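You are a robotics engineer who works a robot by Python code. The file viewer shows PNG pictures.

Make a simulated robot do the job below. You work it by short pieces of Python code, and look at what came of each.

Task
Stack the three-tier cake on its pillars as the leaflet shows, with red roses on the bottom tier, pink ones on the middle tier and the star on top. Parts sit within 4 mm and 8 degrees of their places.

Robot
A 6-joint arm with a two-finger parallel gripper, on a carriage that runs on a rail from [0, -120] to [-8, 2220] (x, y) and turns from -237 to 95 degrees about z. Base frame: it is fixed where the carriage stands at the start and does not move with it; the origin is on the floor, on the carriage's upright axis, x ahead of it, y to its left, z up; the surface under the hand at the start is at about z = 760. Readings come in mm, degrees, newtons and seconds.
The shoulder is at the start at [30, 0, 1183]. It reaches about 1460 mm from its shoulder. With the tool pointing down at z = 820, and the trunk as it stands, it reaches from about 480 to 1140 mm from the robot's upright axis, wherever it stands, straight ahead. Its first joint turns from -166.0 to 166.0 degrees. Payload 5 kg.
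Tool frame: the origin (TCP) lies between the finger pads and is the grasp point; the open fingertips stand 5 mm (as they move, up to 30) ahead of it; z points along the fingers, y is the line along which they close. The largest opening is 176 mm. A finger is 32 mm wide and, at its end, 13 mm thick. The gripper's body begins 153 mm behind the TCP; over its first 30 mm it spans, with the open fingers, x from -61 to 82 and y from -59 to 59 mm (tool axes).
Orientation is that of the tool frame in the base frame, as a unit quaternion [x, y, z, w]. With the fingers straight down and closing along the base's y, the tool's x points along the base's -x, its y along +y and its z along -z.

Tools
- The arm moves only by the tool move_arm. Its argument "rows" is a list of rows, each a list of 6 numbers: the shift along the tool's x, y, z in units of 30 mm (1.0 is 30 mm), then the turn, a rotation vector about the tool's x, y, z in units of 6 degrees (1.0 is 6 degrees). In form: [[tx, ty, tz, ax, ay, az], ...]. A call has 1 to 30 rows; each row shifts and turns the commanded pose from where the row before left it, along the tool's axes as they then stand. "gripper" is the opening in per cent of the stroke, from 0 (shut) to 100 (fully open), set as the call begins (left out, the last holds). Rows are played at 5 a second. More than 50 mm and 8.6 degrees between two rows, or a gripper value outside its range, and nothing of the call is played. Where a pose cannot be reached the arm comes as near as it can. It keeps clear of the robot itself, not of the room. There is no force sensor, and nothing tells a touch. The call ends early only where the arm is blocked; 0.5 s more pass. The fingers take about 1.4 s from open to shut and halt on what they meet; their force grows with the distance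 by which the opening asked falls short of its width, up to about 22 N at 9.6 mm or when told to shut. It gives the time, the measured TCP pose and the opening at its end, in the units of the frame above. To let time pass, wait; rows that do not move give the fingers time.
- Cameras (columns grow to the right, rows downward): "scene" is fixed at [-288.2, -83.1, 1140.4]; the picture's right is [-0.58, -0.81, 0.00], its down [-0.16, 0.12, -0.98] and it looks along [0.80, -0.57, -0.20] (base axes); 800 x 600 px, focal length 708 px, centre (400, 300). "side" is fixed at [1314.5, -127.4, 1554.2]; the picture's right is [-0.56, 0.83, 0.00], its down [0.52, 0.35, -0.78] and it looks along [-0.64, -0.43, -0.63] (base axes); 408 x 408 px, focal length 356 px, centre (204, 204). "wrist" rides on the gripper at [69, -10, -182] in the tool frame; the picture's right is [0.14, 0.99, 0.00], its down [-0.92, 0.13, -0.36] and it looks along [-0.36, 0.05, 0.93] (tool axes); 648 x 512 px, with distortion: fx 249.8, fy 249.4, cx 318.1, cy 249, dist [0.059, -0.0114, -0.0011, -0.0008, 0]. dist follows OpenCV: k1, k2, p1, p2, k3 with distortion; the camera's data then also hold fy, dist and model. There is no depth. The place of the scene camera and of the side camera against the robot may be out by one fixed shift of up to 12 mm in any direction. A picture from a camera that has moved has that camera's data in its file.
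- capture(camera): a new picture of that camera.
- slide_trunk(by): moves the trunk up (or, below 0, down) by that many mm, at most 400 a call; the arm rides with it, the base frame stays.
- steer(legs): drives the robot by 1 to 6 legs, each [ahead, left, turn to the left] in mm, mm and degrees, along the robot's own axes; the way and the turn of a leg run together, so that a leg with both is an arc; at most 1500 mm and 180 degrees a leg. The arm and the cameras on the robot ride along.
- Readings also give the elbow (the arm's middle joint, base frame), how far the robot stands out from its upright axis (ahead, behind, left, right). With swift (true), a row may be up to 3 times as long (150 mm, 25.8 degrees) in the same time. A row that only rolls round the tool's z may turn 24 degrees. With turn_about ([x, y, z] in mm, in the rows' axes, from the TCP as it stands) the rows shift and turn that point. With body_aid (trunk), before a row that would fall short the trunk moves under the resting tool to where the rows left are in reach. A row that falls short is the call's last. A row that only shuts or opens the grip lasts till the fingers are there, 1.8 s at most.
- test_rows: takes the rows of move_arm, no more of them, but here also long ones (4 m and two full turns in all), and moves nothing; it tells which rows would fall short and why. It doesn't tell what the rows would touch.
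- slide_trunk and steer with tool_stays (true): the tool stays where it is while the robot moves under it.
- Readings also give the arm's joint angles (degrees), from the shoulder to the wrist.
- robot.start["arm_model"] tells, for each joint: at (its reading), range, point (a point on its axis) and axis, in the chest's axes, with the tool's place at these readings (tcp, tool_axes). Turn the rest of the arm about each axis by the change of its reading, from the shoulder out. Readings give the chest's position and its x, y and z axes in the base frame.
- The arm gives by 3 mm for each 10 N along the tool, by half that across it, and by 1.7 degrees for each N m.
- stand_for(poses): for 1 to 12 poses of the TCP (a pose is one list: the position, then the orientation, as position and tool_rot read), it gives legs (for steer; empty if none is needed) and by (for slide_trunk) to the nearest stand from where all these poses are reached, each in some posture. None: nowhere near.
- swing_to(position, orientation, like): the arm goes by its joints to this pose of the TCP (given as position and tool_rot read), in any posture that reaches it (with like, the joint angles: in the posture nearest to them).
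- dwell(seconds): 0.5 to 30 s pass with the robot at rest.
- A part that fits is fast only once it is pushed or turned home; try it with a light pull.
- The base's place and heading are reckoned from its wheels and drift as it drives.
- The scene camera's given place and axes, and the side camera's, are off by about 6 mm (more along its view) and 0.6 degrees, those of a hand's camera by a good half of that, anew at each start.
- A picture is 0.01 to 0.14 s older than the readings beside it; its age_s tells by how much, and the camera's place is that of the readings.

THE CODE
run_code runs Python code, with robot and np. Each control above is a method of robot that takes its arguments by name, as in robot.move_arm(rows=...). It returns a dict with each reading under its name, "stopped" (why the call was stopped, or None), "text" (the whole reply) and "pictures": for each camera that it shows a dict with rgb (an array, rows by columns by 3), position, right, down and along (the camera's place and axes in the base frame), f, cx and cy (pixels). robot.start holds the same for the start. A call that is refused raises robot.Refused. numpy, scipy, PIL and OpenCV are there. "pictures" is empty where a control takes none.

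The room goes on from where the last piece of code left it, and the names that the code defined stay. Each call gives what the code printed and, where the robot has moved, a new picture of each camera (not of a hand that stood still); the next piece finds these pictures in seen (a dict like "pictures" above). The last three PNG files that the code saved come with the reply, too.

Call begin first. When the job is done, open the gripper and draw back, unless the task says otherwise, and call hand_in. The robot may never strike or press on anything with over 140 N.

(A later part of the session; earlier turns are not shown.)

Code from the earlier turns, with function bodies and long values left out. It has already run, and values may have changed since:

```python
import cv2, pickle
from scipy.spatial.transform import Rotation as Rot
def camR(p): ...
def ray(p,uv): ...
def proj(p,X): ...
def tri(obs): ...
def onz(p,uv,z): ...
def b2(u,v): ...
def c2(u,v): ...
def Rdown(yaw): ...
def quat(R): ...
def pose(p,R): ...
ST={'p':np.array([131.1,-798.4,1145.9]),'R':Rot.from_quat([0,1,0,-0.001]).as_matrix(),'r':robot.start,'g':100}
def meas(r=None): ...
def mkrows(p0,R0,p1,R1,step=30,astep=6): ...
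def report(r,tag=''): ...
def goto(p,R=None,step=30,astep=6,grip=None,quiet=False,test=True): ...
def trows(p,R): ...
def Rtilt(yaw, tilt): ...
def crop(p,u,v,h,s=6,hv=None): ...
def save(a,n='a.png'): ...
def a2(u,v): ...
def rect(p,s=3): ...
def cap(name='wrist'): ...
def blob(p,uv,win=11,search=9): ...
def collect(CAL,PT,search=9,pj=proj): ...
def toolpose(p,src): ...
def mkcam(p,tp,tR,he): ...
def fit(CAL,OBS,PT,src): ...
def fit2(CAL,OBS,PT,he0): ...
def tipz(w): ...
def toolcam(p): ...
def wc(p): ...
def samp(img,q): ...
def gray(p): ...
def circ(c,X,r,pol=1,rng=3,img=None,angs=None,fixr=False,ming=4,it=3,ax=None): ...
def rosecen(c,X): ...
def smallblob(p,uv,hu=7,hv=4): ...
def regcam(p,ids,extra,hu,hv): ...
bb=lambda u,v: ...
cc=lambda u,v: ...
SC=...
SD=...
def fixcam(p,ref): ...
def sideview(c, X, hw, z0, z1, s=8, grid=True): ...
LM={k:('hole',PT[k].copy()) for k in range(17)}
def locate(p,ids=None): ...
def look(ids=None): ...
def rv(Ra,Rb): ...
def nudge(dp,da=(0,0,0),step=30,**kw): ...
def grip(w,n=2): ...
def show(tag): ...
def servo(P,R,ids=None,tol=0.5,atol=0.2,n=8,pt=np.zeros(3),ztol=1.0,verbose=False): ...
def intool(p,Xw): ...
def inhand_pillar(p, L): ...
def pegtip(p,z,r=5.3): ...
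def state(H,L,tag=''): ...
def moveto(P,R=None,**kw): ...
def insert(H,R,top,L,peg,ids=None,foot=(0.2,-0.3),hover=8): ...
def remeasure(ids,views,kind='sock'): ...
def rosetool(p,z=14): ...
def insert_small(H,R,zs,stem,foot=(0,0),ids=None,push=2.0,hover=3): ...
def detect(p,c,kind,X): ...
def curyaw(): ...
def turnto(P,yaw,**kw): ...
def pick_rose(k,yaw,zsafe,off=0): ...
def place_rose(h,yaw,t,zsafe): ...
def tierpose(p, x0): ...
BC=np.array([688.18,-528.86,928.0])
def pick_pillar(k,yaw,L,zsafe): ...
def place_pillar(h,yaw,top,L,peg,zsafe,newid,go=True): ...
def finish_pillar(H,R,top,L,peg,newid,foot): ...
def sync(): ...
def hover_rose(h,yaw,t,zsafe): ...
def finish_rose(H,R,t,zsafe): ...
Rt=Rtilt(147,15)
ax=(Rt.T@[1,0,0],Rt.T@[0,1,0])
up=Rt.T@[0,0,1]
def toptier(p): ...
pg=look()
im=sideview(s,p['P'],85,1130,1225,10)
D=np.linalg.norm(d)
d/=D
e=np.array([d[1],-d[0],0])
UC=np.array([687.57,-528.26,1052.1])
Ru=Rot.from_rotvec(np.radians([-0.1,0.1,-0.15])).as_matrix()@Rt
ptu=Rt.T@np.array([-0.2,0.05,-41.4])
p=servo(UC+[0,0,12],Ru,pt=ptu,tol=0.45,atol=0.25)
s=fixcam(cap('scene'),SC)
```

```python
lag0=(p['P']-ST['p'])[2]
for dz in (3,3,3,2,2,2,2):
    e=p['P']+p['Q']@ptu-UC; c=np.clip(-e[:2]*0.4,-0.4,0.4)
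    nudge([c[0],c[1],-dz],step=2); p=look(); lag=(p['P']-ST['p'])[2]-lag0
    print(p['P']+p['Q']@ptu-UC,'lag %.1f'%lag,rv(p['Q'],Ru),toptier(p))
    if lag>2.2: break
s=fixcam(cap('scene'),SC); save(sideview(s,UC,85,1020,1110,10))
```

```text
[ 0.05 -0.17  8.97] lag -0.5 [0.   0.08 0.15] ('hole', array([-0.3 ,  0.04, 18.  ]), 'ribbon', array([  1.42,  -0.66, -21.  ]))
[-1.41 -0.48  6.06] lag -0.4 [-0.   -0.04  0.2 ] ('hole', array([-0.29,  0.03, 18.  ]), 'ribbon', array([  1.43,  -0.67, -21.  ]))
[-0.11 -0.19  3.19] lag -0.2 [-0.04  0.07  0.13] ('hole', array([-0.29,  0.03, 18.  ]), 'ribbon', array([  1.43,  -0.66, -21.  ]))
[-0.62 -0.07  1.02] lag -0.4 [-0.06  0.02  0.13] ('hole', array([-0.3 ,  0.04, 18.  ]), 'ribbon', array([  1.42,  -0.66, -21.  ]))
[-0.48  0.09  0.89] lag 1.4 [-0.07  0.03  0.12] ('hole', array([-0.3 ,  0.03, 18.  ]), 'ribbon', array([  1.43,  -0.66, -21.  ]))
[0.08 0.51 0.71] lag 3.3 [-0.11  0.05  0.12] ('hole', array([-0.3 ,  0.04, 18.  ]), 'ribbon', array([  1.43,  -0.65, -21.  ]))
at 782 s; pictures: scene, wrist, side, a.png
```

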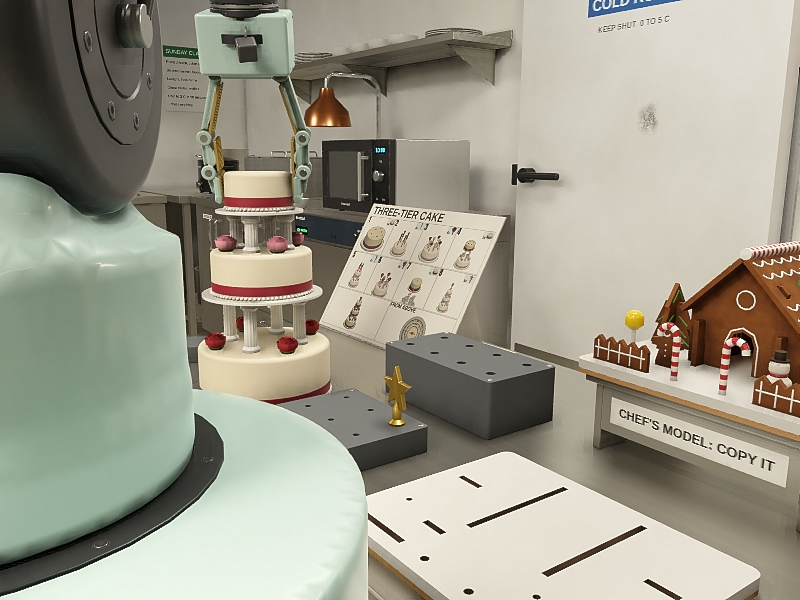

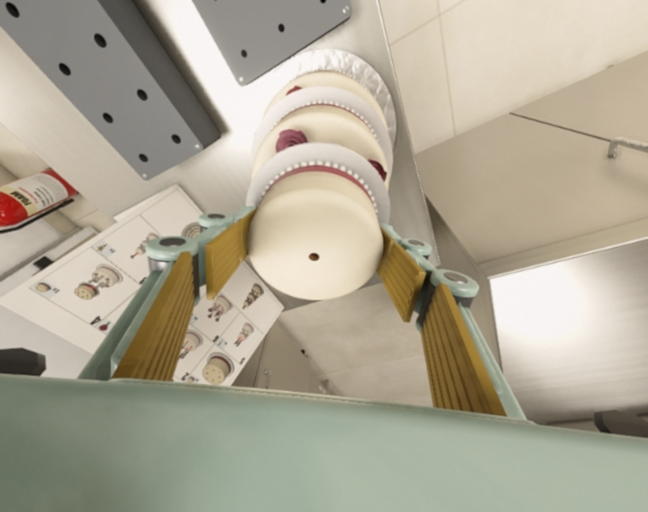

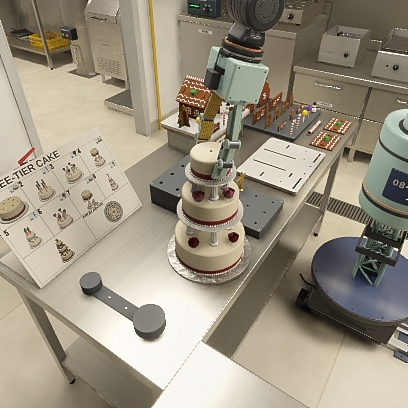

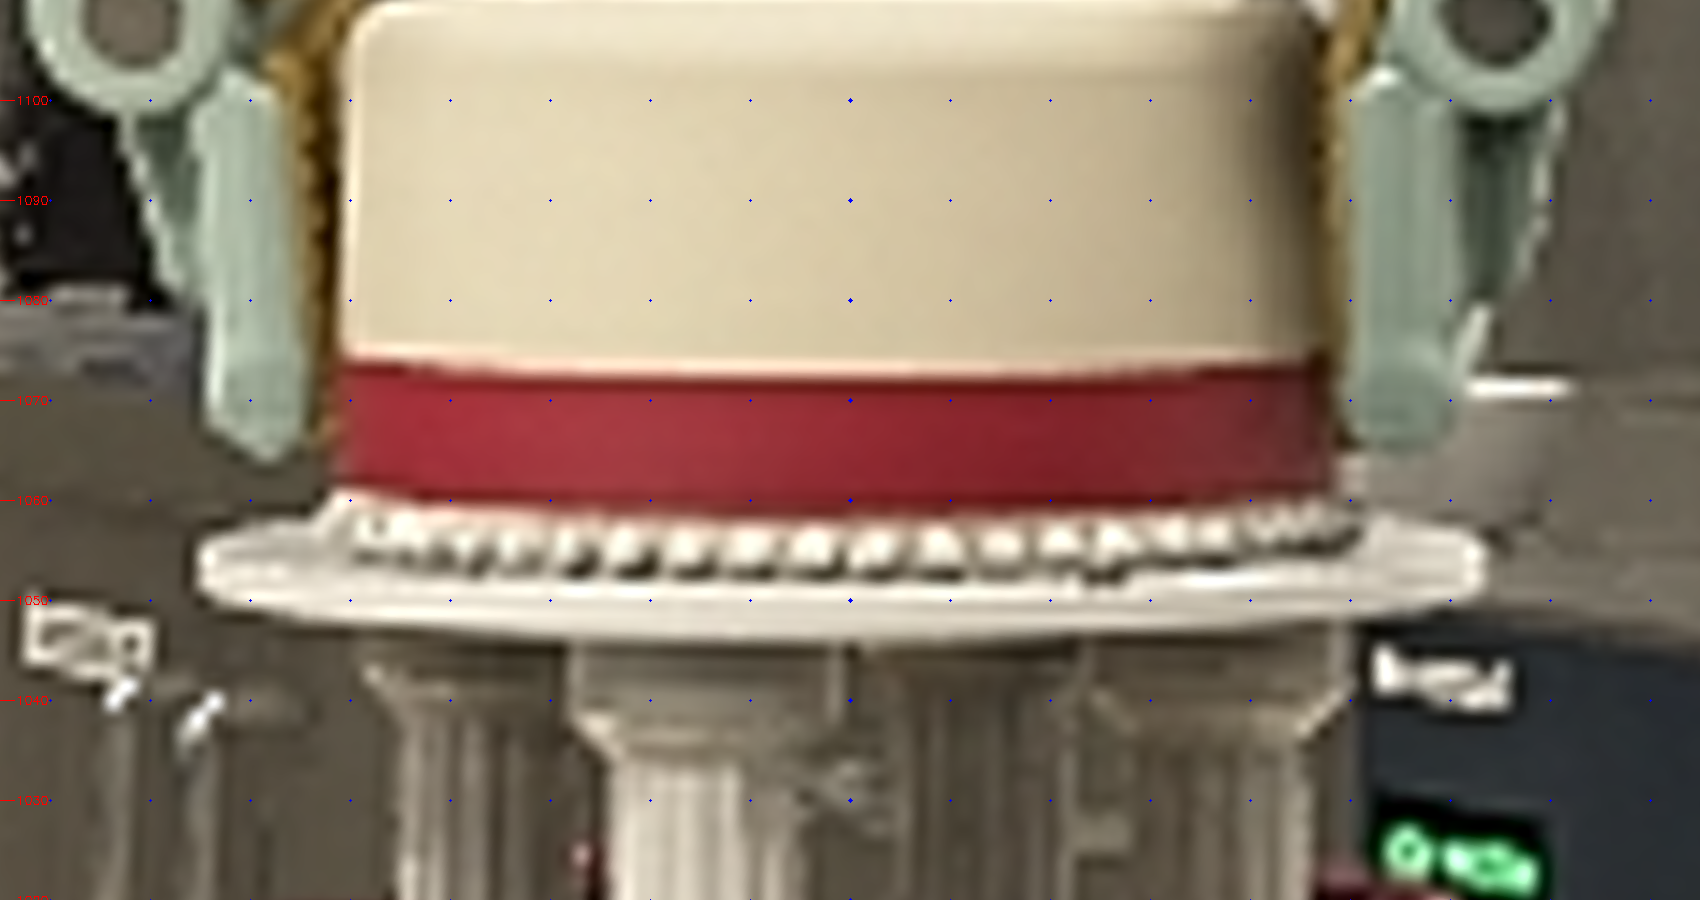

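```python
nudge([0,0,2.3],step=2); grip(108); grip(136); nudge([0,0,80],step=10)
for k in range(80,84): LM.pop(k)
sync()
TH=np.array([687.6,-528.0,1111.6]); V=[look()]
moveto([688,-528,1180],Rdown(147))
for P,yaw in (([688,-528,1165],180),([688,-560,1180],100),([640,-528,1180],200),([688,-500,1170],255)):
    turnto(P,yaw); V.append(look()); print(V[-1]['info'])
LM[90]=('hole',TH); remeasure([90],V,'hole')
turnto([688,-528,1200],180); sync()
print(trows([688,-528,1250],Rdown(180)))
```

```text
grip 108.6 [687.7, -528.2, 1093.5] None
grip 136.4 [687.8, -528.1, 1093.6] None
lm [58, 62, 63, 52, 54, 50, 67, 66, 55, 57, 51] rms 0.05 dx [-0.48 -0.22  0.45]
lm [50, 67] rms 0.09 dx [ 0.11  0.4  -0.36]
lm [58, 62, 63, 50, 67, 66, 65, 57, 53] rms 0.08 dx [-0.11 -0.25  0.4 ]
lm [58, 67, 66, 65] rms 0.11 dx [-0.31  0.43  0.23]
90 5 [ 688.39 -527.99 1110.69] shift [ 0.79  0.01 -0.91] res 0.8
every row is in reach
at 799 s; pictures: scene, wrist, side
```

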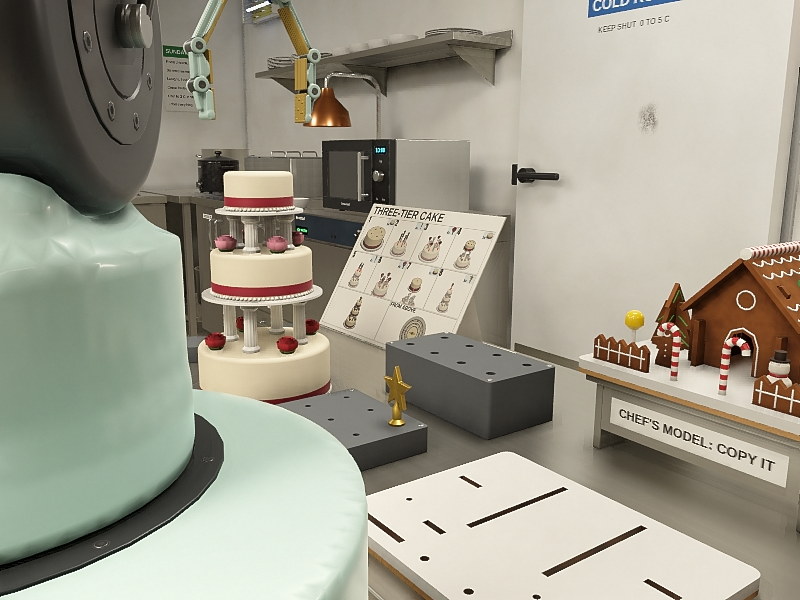

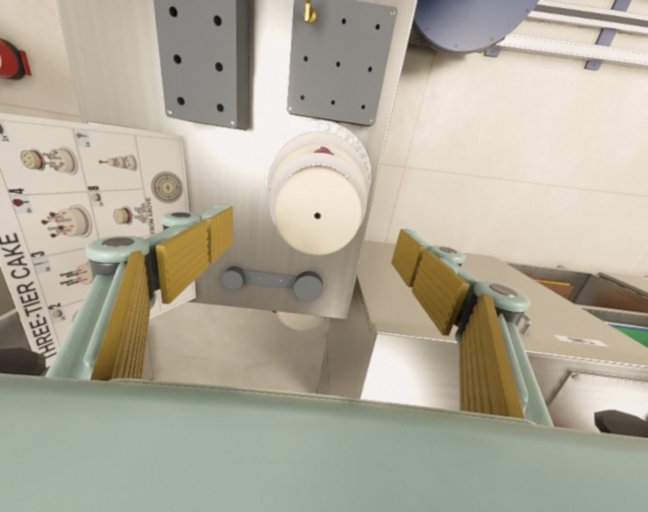

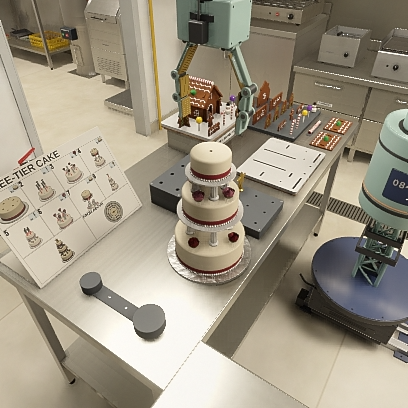

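```python
LM[90]=('hole',np.array([688.1,-528.0,1111.2]))
X=np.array([408.6,-581.7,797.5]); R=Rdown(180)
moveto([X[0],X[1],1200],grip=32/1.76); moveto([X[0]+66,X[1]-6,935],step=25); p=look(); print(p['P'],p['info'])
def topview(c,X,z,h=45,s=10):
    uu,vv=np.meshgrid(np.arange(-h*s,h*s)/s,np.arange(h*s,-h*s,-1)/s)
    P=np.stack([X[0]+uu,X[1]+vv,uu*0+z],-1); q=proj(c,P.reshape(-1,3)).reshape(*uu.shape,2).astype(np.float32)
    im=cv2.remap(c['rgb'],q[...,0],q[...,1],cv2.INTER_CUBIC)
    for u in range(-40,41,10):
        for v in range(-40,41,10): cv2.circle(im,((u+h)*s,(v+h)*s),2 if u==0 or v==0 else 1,(0,0,255),-1)
    return im
a=topview(p['cam'],X,853)
moveto([X[0],X[1],925],step=15); p=servo([X[0],X[1],925],R,tol=0.8,atol=0.3)
save(np.hstack([a,topview(p['cam'],X,853)]))
```

```text
[ 474.73 -586.92  934.05] lm [58, 60, 61, 62, 63, 52, 54, 50, 67, 66, 65, 64, 57, 51, 53] rms 0.12 dx [0.16 0.23 0.22]
  servo 1 e [-0.32 -0.17 -0.02] a [-0.14  0.19 -0.16] lm [58, 60, 61, 62, 63, 50, 66, 65, 64, 57, 53] rms 0.13 dx [-0.09  1.    0.37]
at 806 s; pictures: scene, wrist, side, a.png
```

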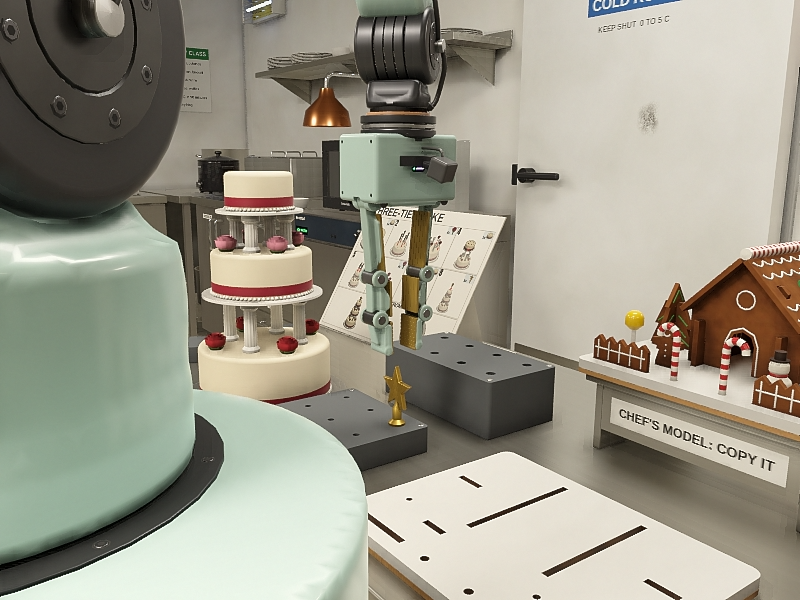

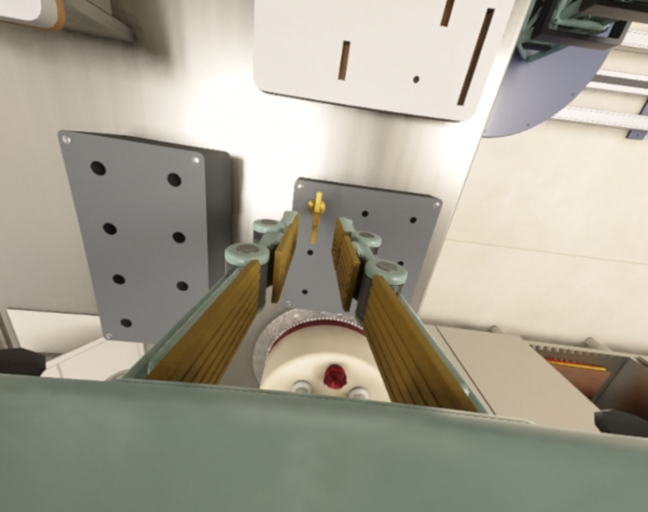

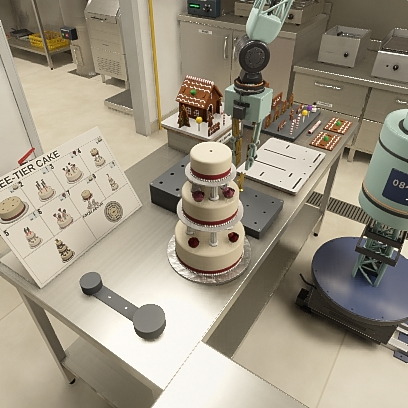

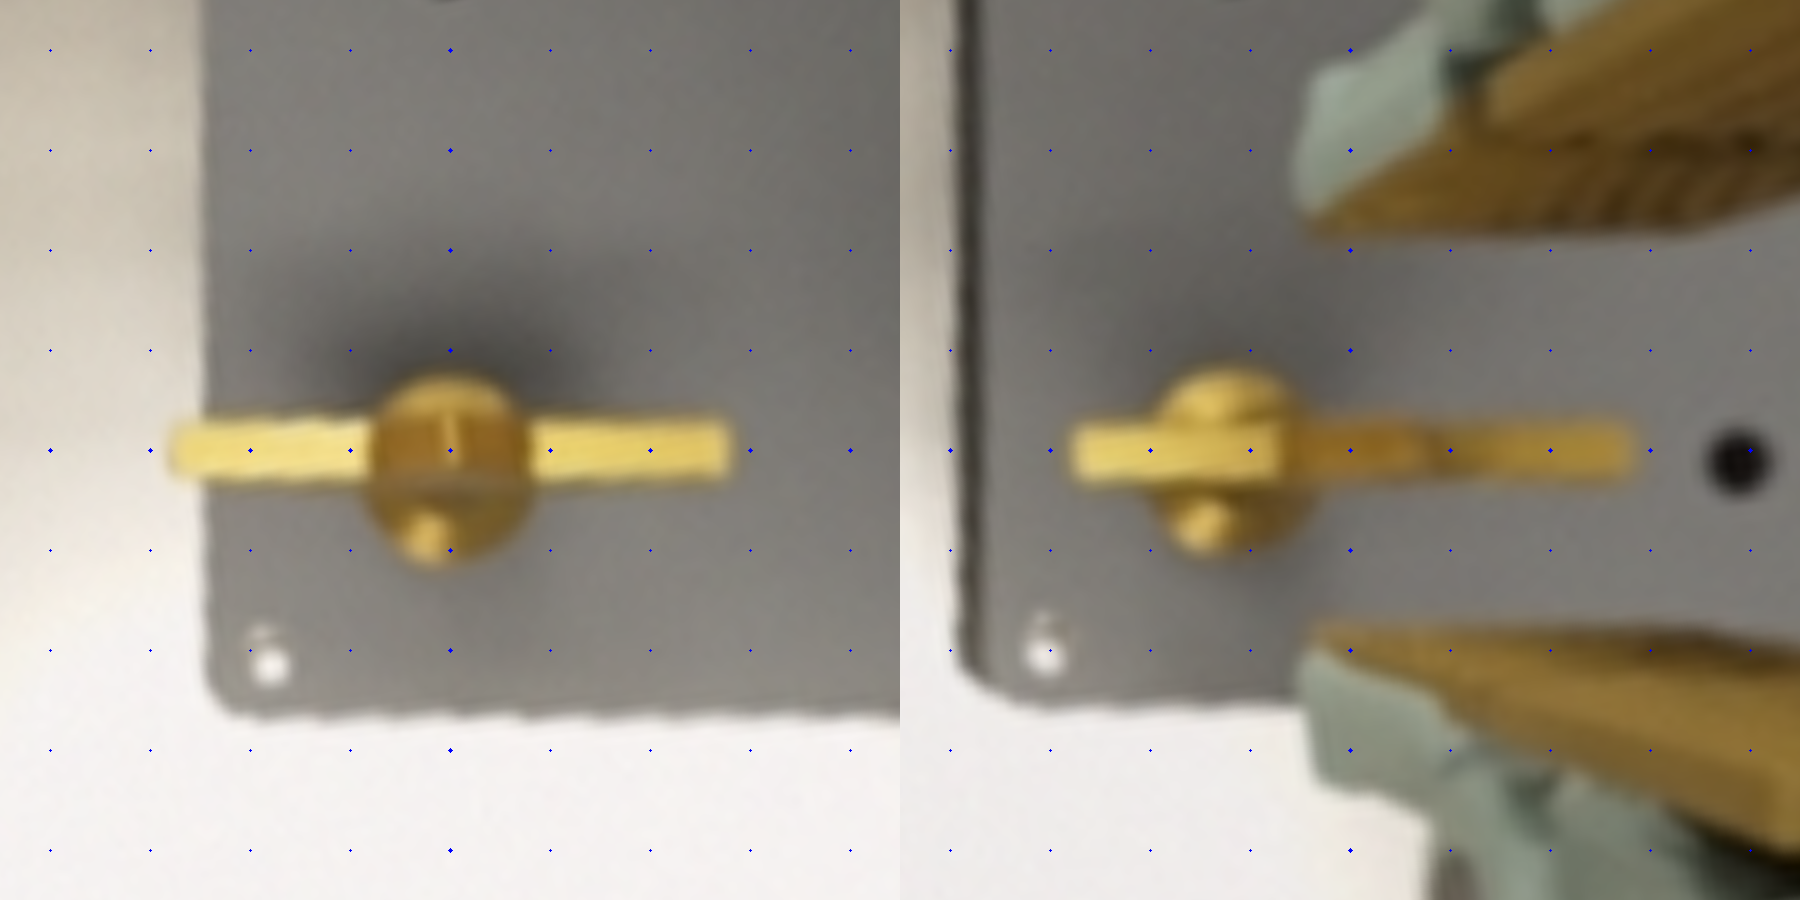

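```python
nudge([0,0,-63],step=10); p=servo([X[0],X[1],862],R,tol=0.35,atol=0.25,ztol=0.7,n=14)
a=crop(p,320,225,45,6,45)
grip(14); r=grip(0); pg=look(); print(pg['P'],rv(pg['Q'],R))
nudge([0,0,35],step=5); nudge([0,0,45],step=12); p=look(); print(p['P'],p['grip'])
b=crop(p,320,225,45,6,45)
nudge([0,0,110],step=20); p=look()
f=circ(p['cam'],X,3.85,1,2); print(f, intool(pg,X))
s=fixcam(cap('scene'),SC); d=fixcam(cap('side'),SD); z=p['P'][2]; print(p['P'])
save(np.hstack([a,b])); save(np.hstack([sideview(s,p['P'],45,z-110,z+20,7),sideview(d,p['P'],45,z-110,z+20,7)]),'b.png')
```

```text
servo 14 e [-0.05 -0.19 -0.02] a [ 0.03 -0.05  0.02] lm [58, 60, 61, 62, 63, 50, 66, 65, 64, 55, 57, 51, 53] rms 0.17 dx [ 0.55 -0.27 -0.38]
grip 13.5 [408.1, -581.5, 863.2] None
grip 5.7 [408.1, -581.5, 863.2] None
[ 408.56 -581.61  861.98] [-0.04  0.03 -0.02]
[ 409.04 -581.72  942.55] 5.7
(array([ 408.5 , -581.84,  797.5 ]), np.float64(3.683410184168743), np.float64(0.004321487205015018), np.float64(1.0)) [-0.07 -0.05 64.48]
[ 408.52 -582.49 1052.21]
at 821 s; pictures: scene, wrist, side, a.png, b.png
```

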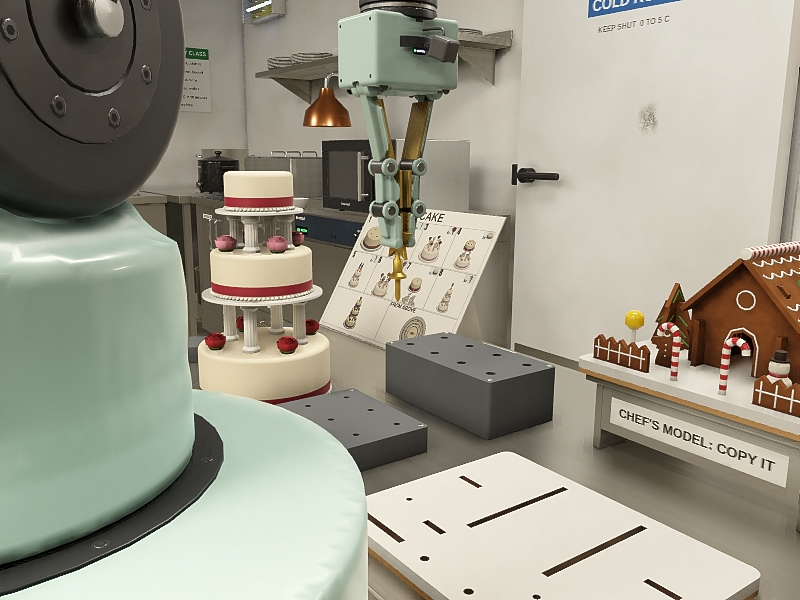

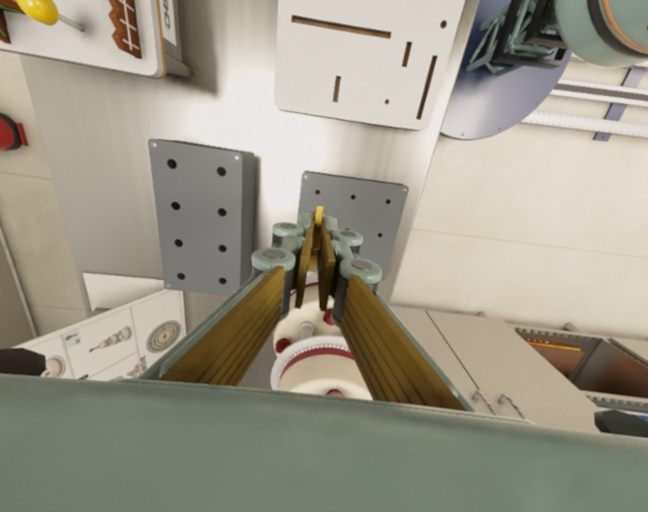

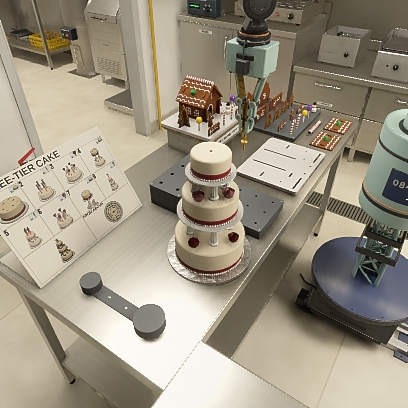

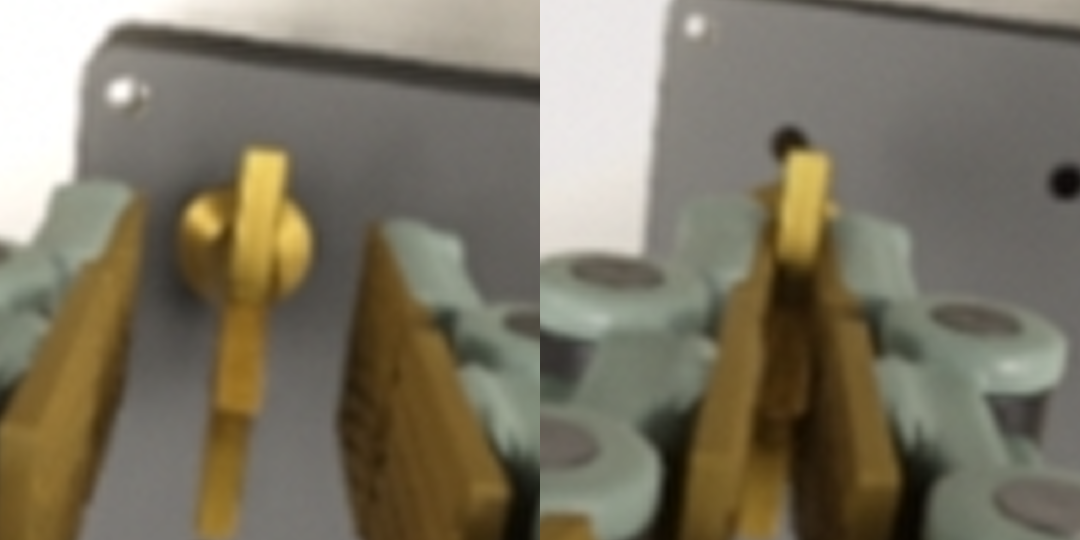

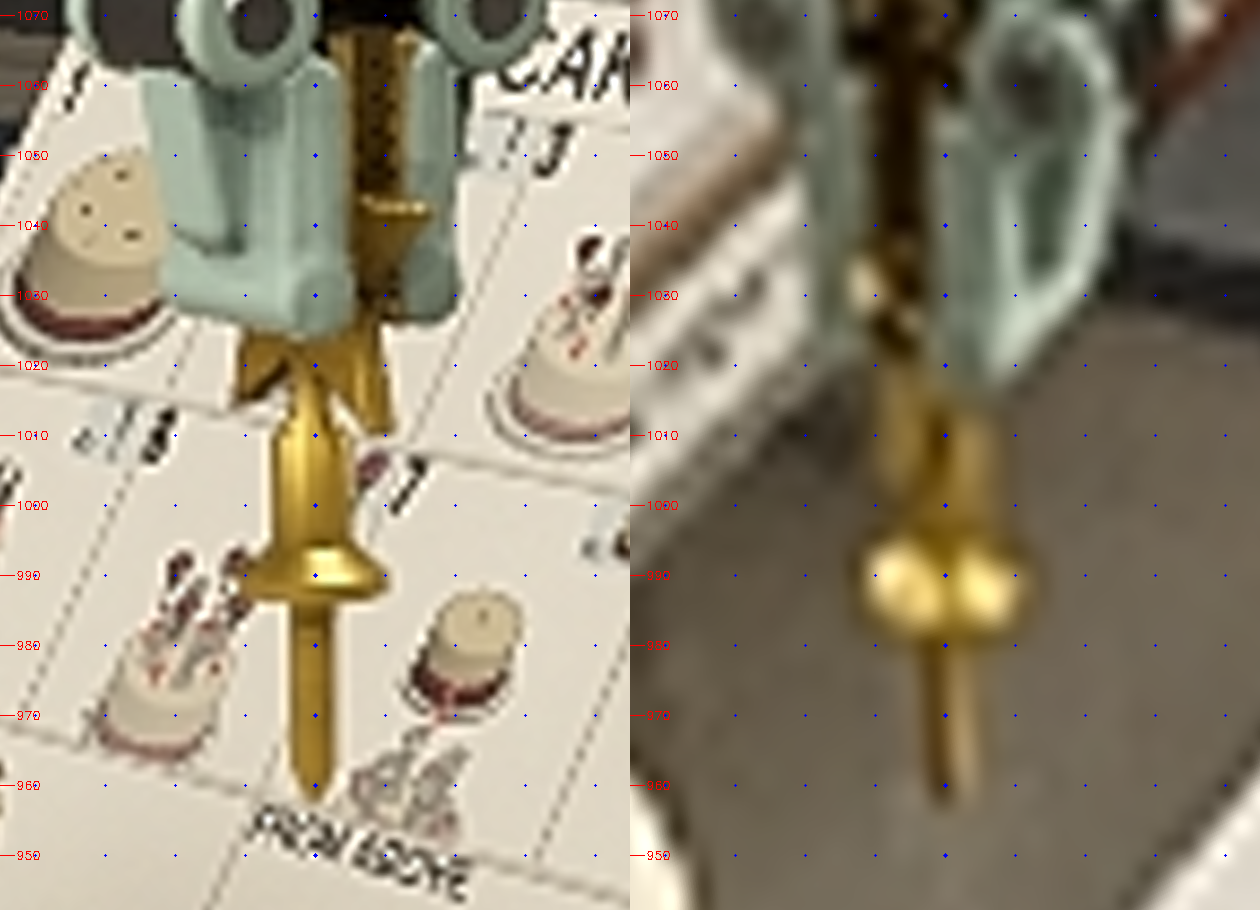

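```python
LM[56]=('thole',X.copy()); TH=LM.pop(90)[1]
moveto([X[0],X[1],1245],step=25); moveto([TH[0]+20,TH[1],1235],step=20)
est=[]
for d in ([0,0,0],[0,10,-8],[0,-20,0]):
    if any(d): nudge(d)
    p=look(); b=blob(p,proj(p['cam'],TH),search=5); print(p['info'], None if b is None else onz(p['cam'],b[0],TH[2]))
    if b is not None: est.append(onz(p['cam'],b[0],TH[2]))
if est: TH=(np.mean(est,axis=0)*2+TH)/3
print(TH)
nudge([TH[0]-p['P'][0],TH[1]-p['P'][1],0])
p=servo(TH+[0,0,6],R,pt=np.array([0,0,94.4]),tol=0.4,atol=0.3)
s=fixcam(cap('scene'),SC); d=fixcam(cap('side'),SD); save(np.hstack([sideview(s,TH,45,1095,1195,9),sideview(d,TH,45,1095,1195,9)]),'b.png')
```

```text
lm [62, 63, 50, 67, 66, 65, 57, 51, 53] rms 0.06 dx [-0.73  0.32  0.06] [ 688.34 -528.03 1111.2 ]
lm [58, 62, 63, 50, 67, 66, 55, 51, 53] rms 0.08 dx [0.1  0.08 0.75] [ 687.9  -527.75 1111.2 ]
lm [58, 62, 63, 50, 67, 66, 65, 51, 53] rms 0.07 dx [-0.01 -0.11  0.3 ] [ 688.28 -527.38 1111.2 ]
[ 688.15 -527.81 1111.2 ]
  servo 7 e [ 0.31  0.08 -0.11] a [ 0.08  0.03 -0.04] lm [58, 61, 62, 63, 52, 54, 50, 67, 66, 65, 55, 57, 51, 53, 56] rms 0.08 dx [0.17 0.37 0.88]
at 832 s; pictures: scene, wrist, side, b.png
```

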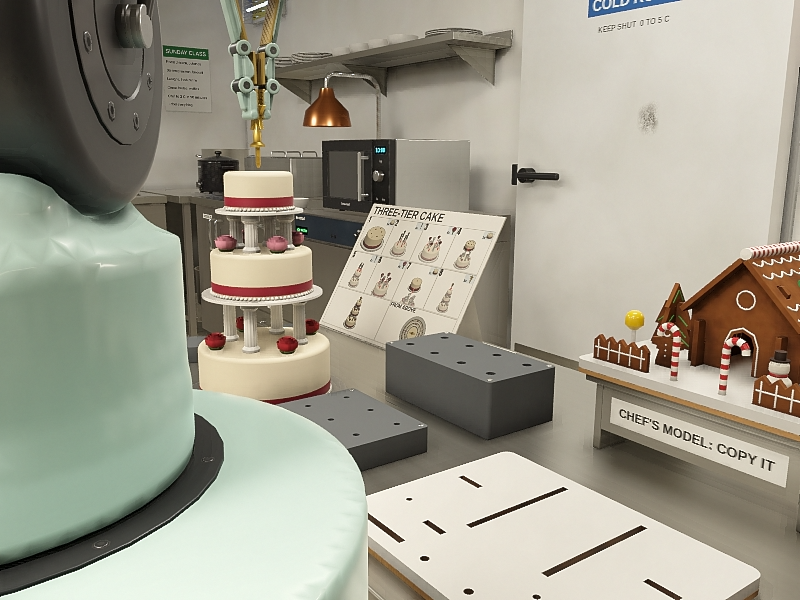

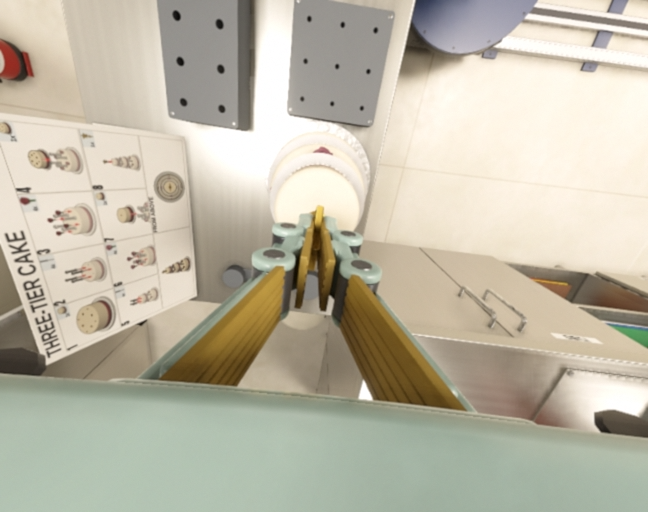

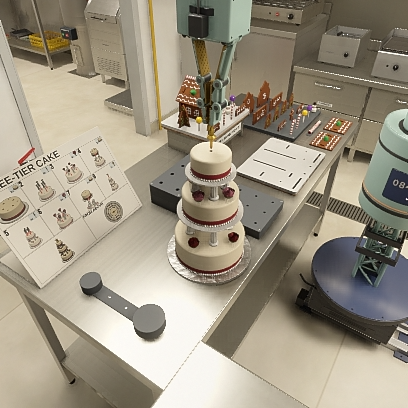

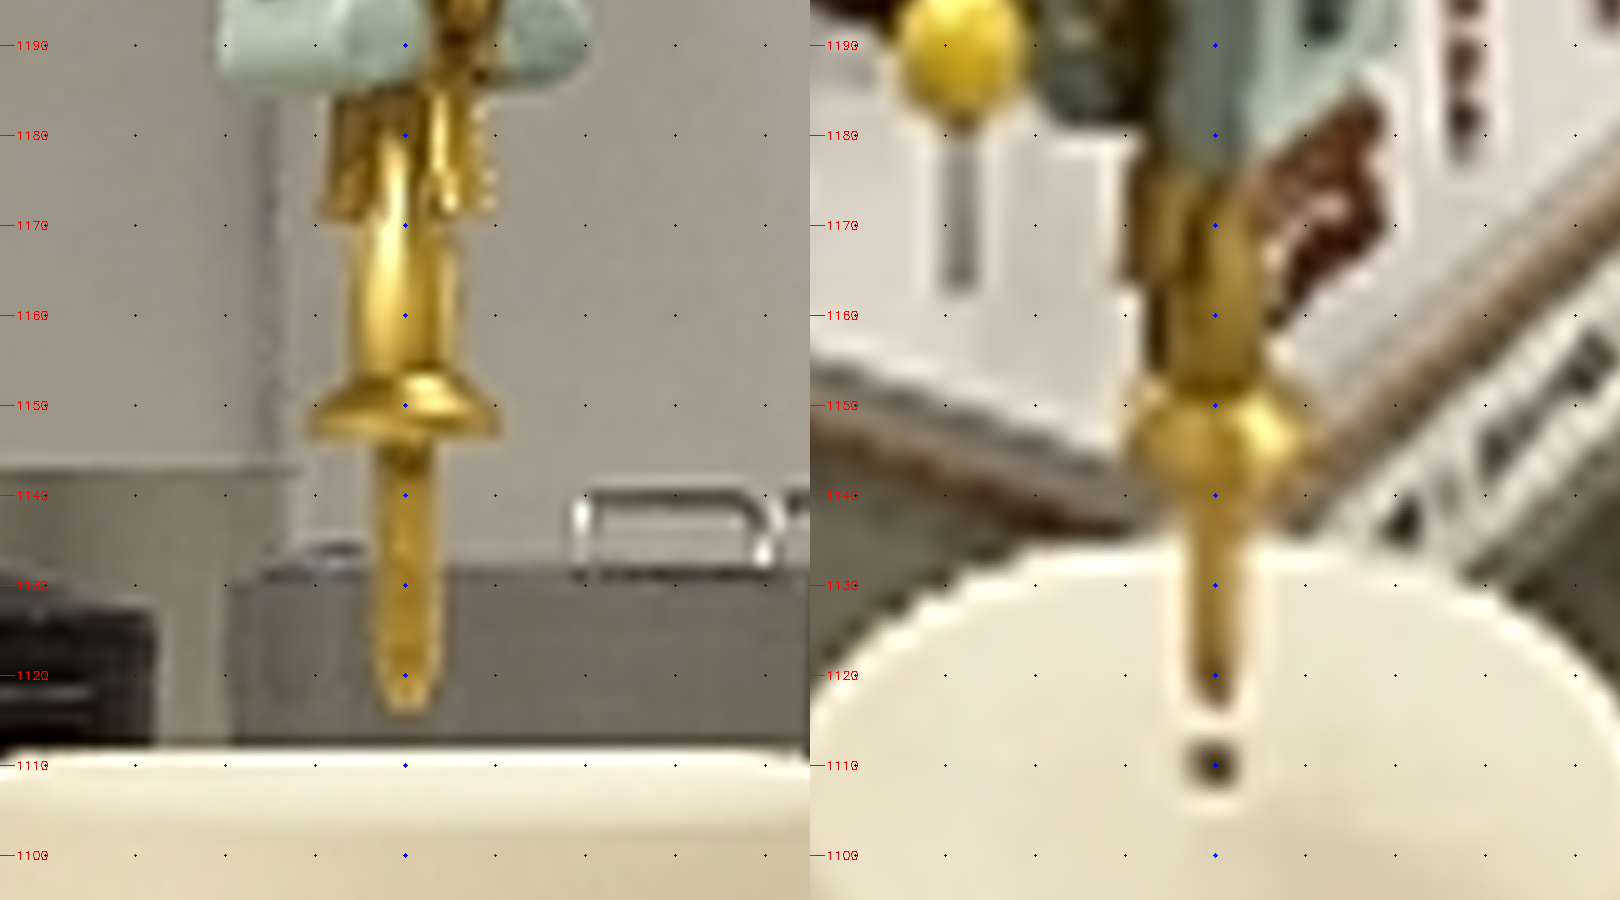

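```python
p,lag=insert_small(TH,R,64.5,30,(0,0))
print(rv(p['Q'],R))
s=fixcam(cap('scene'),SC); save(sideview(s,TH,75,1040,1170,8),'b.png')
```

```text
servo 8 e [-0.74 -0.19 -0.6 ] a [ 0.12  0.   -0.04] lm [58, 61, 62, 63, 54, 50, 67, 66, 65, 55, 57, 53, 56] rms 0.07 dx [-0.15  0.28  0.43]
   tip-H [-0.69  0.49 -3.42] lag 0.6
   tip-H [  0.08   0.2  -10.1 ] lag -0.1
   tip-H [ -0.21  -0.32 -26.37] lag 0.6
   seat 64.6 expected 64.5 lag 2.1 w 5.7
[-0.01 -0.14  0.06]
at 840 s; pictures: scene, wrist, side, b.png
```

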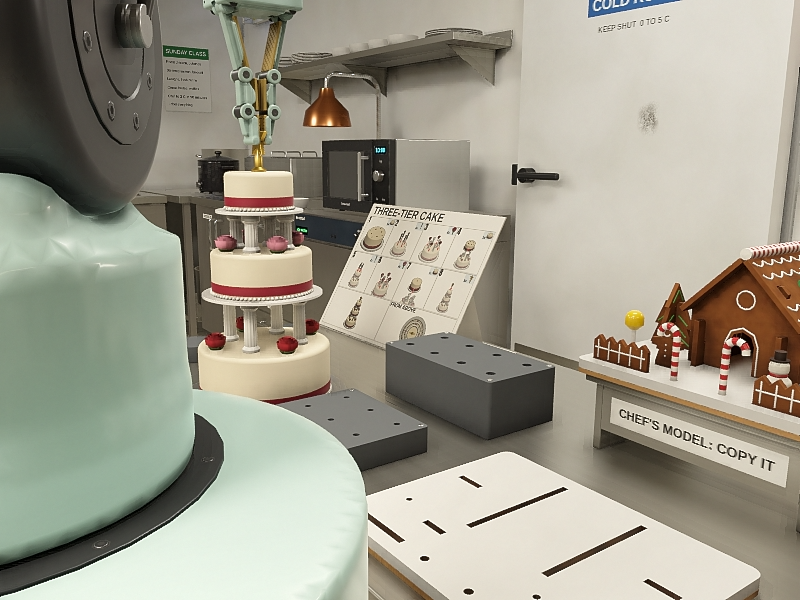

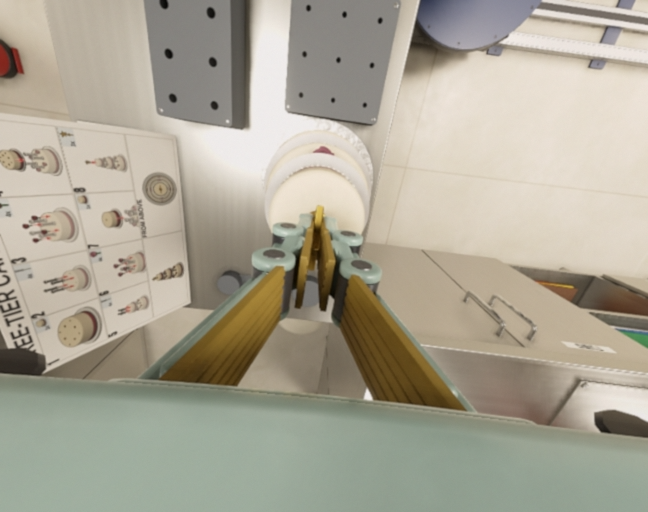

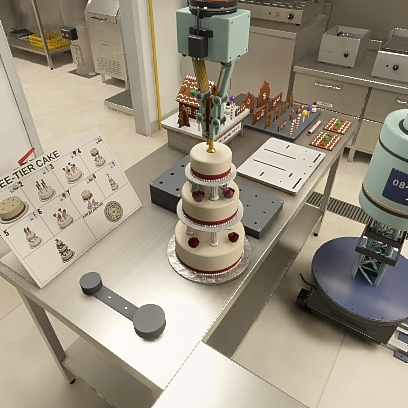

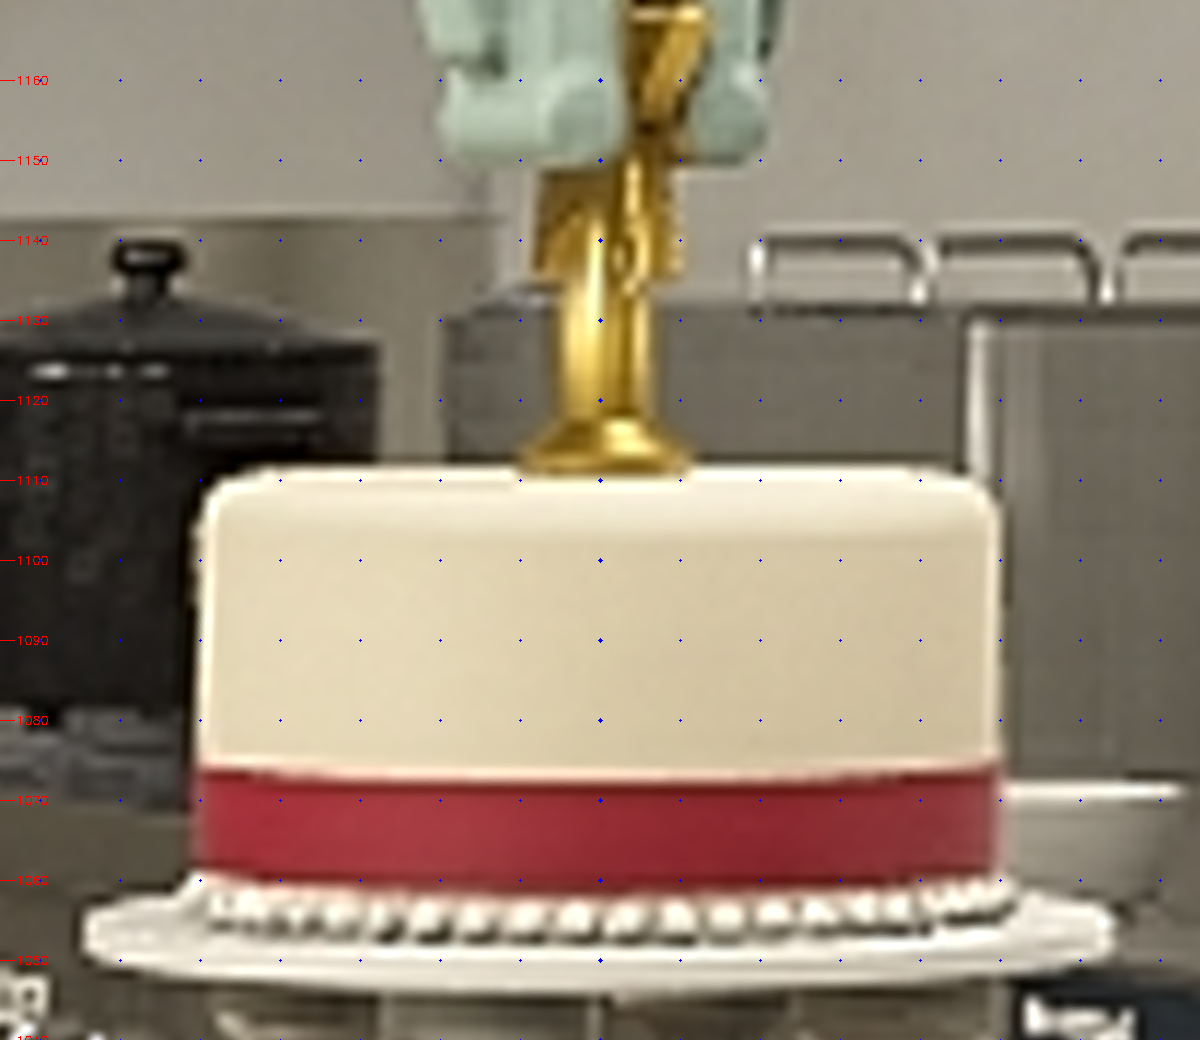

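```python
nudge([0,0,1.6]); grip(16); grip(60); nudge([0,0,72],step=12); sync()
print(trows([754,-534,1250],R))
moveto([754,-534,1250],grip=100); p=look(); print(p['P'],p['info'])
a=topview(p['cam'],TH,1111.2+55.5)
moveto([480,-560,1250]); 
s=fixcam(cap('scene'),SC); d=fixcam(cap('side'),SD)
save(a); save(np.hstack([sideview(s,BC,140,760,1210,3),sideview(d,BC,140,700,1210,3)[:1350]]),'b.png')
```

```text
grip 16.1 [686.7, -528.8, 1174.0] None
grip 59.9 [686.7, -528.8, 1174.1] None
every row is in reach
[ 754.7 -534.1 1249.6] lm [58, 62, 63, 67, 66, 57, 51] rms 0.11 dx [0.18 1.01 0.69]
at 848 s; pictures: scene, wrist, side, a.png, b.png
```

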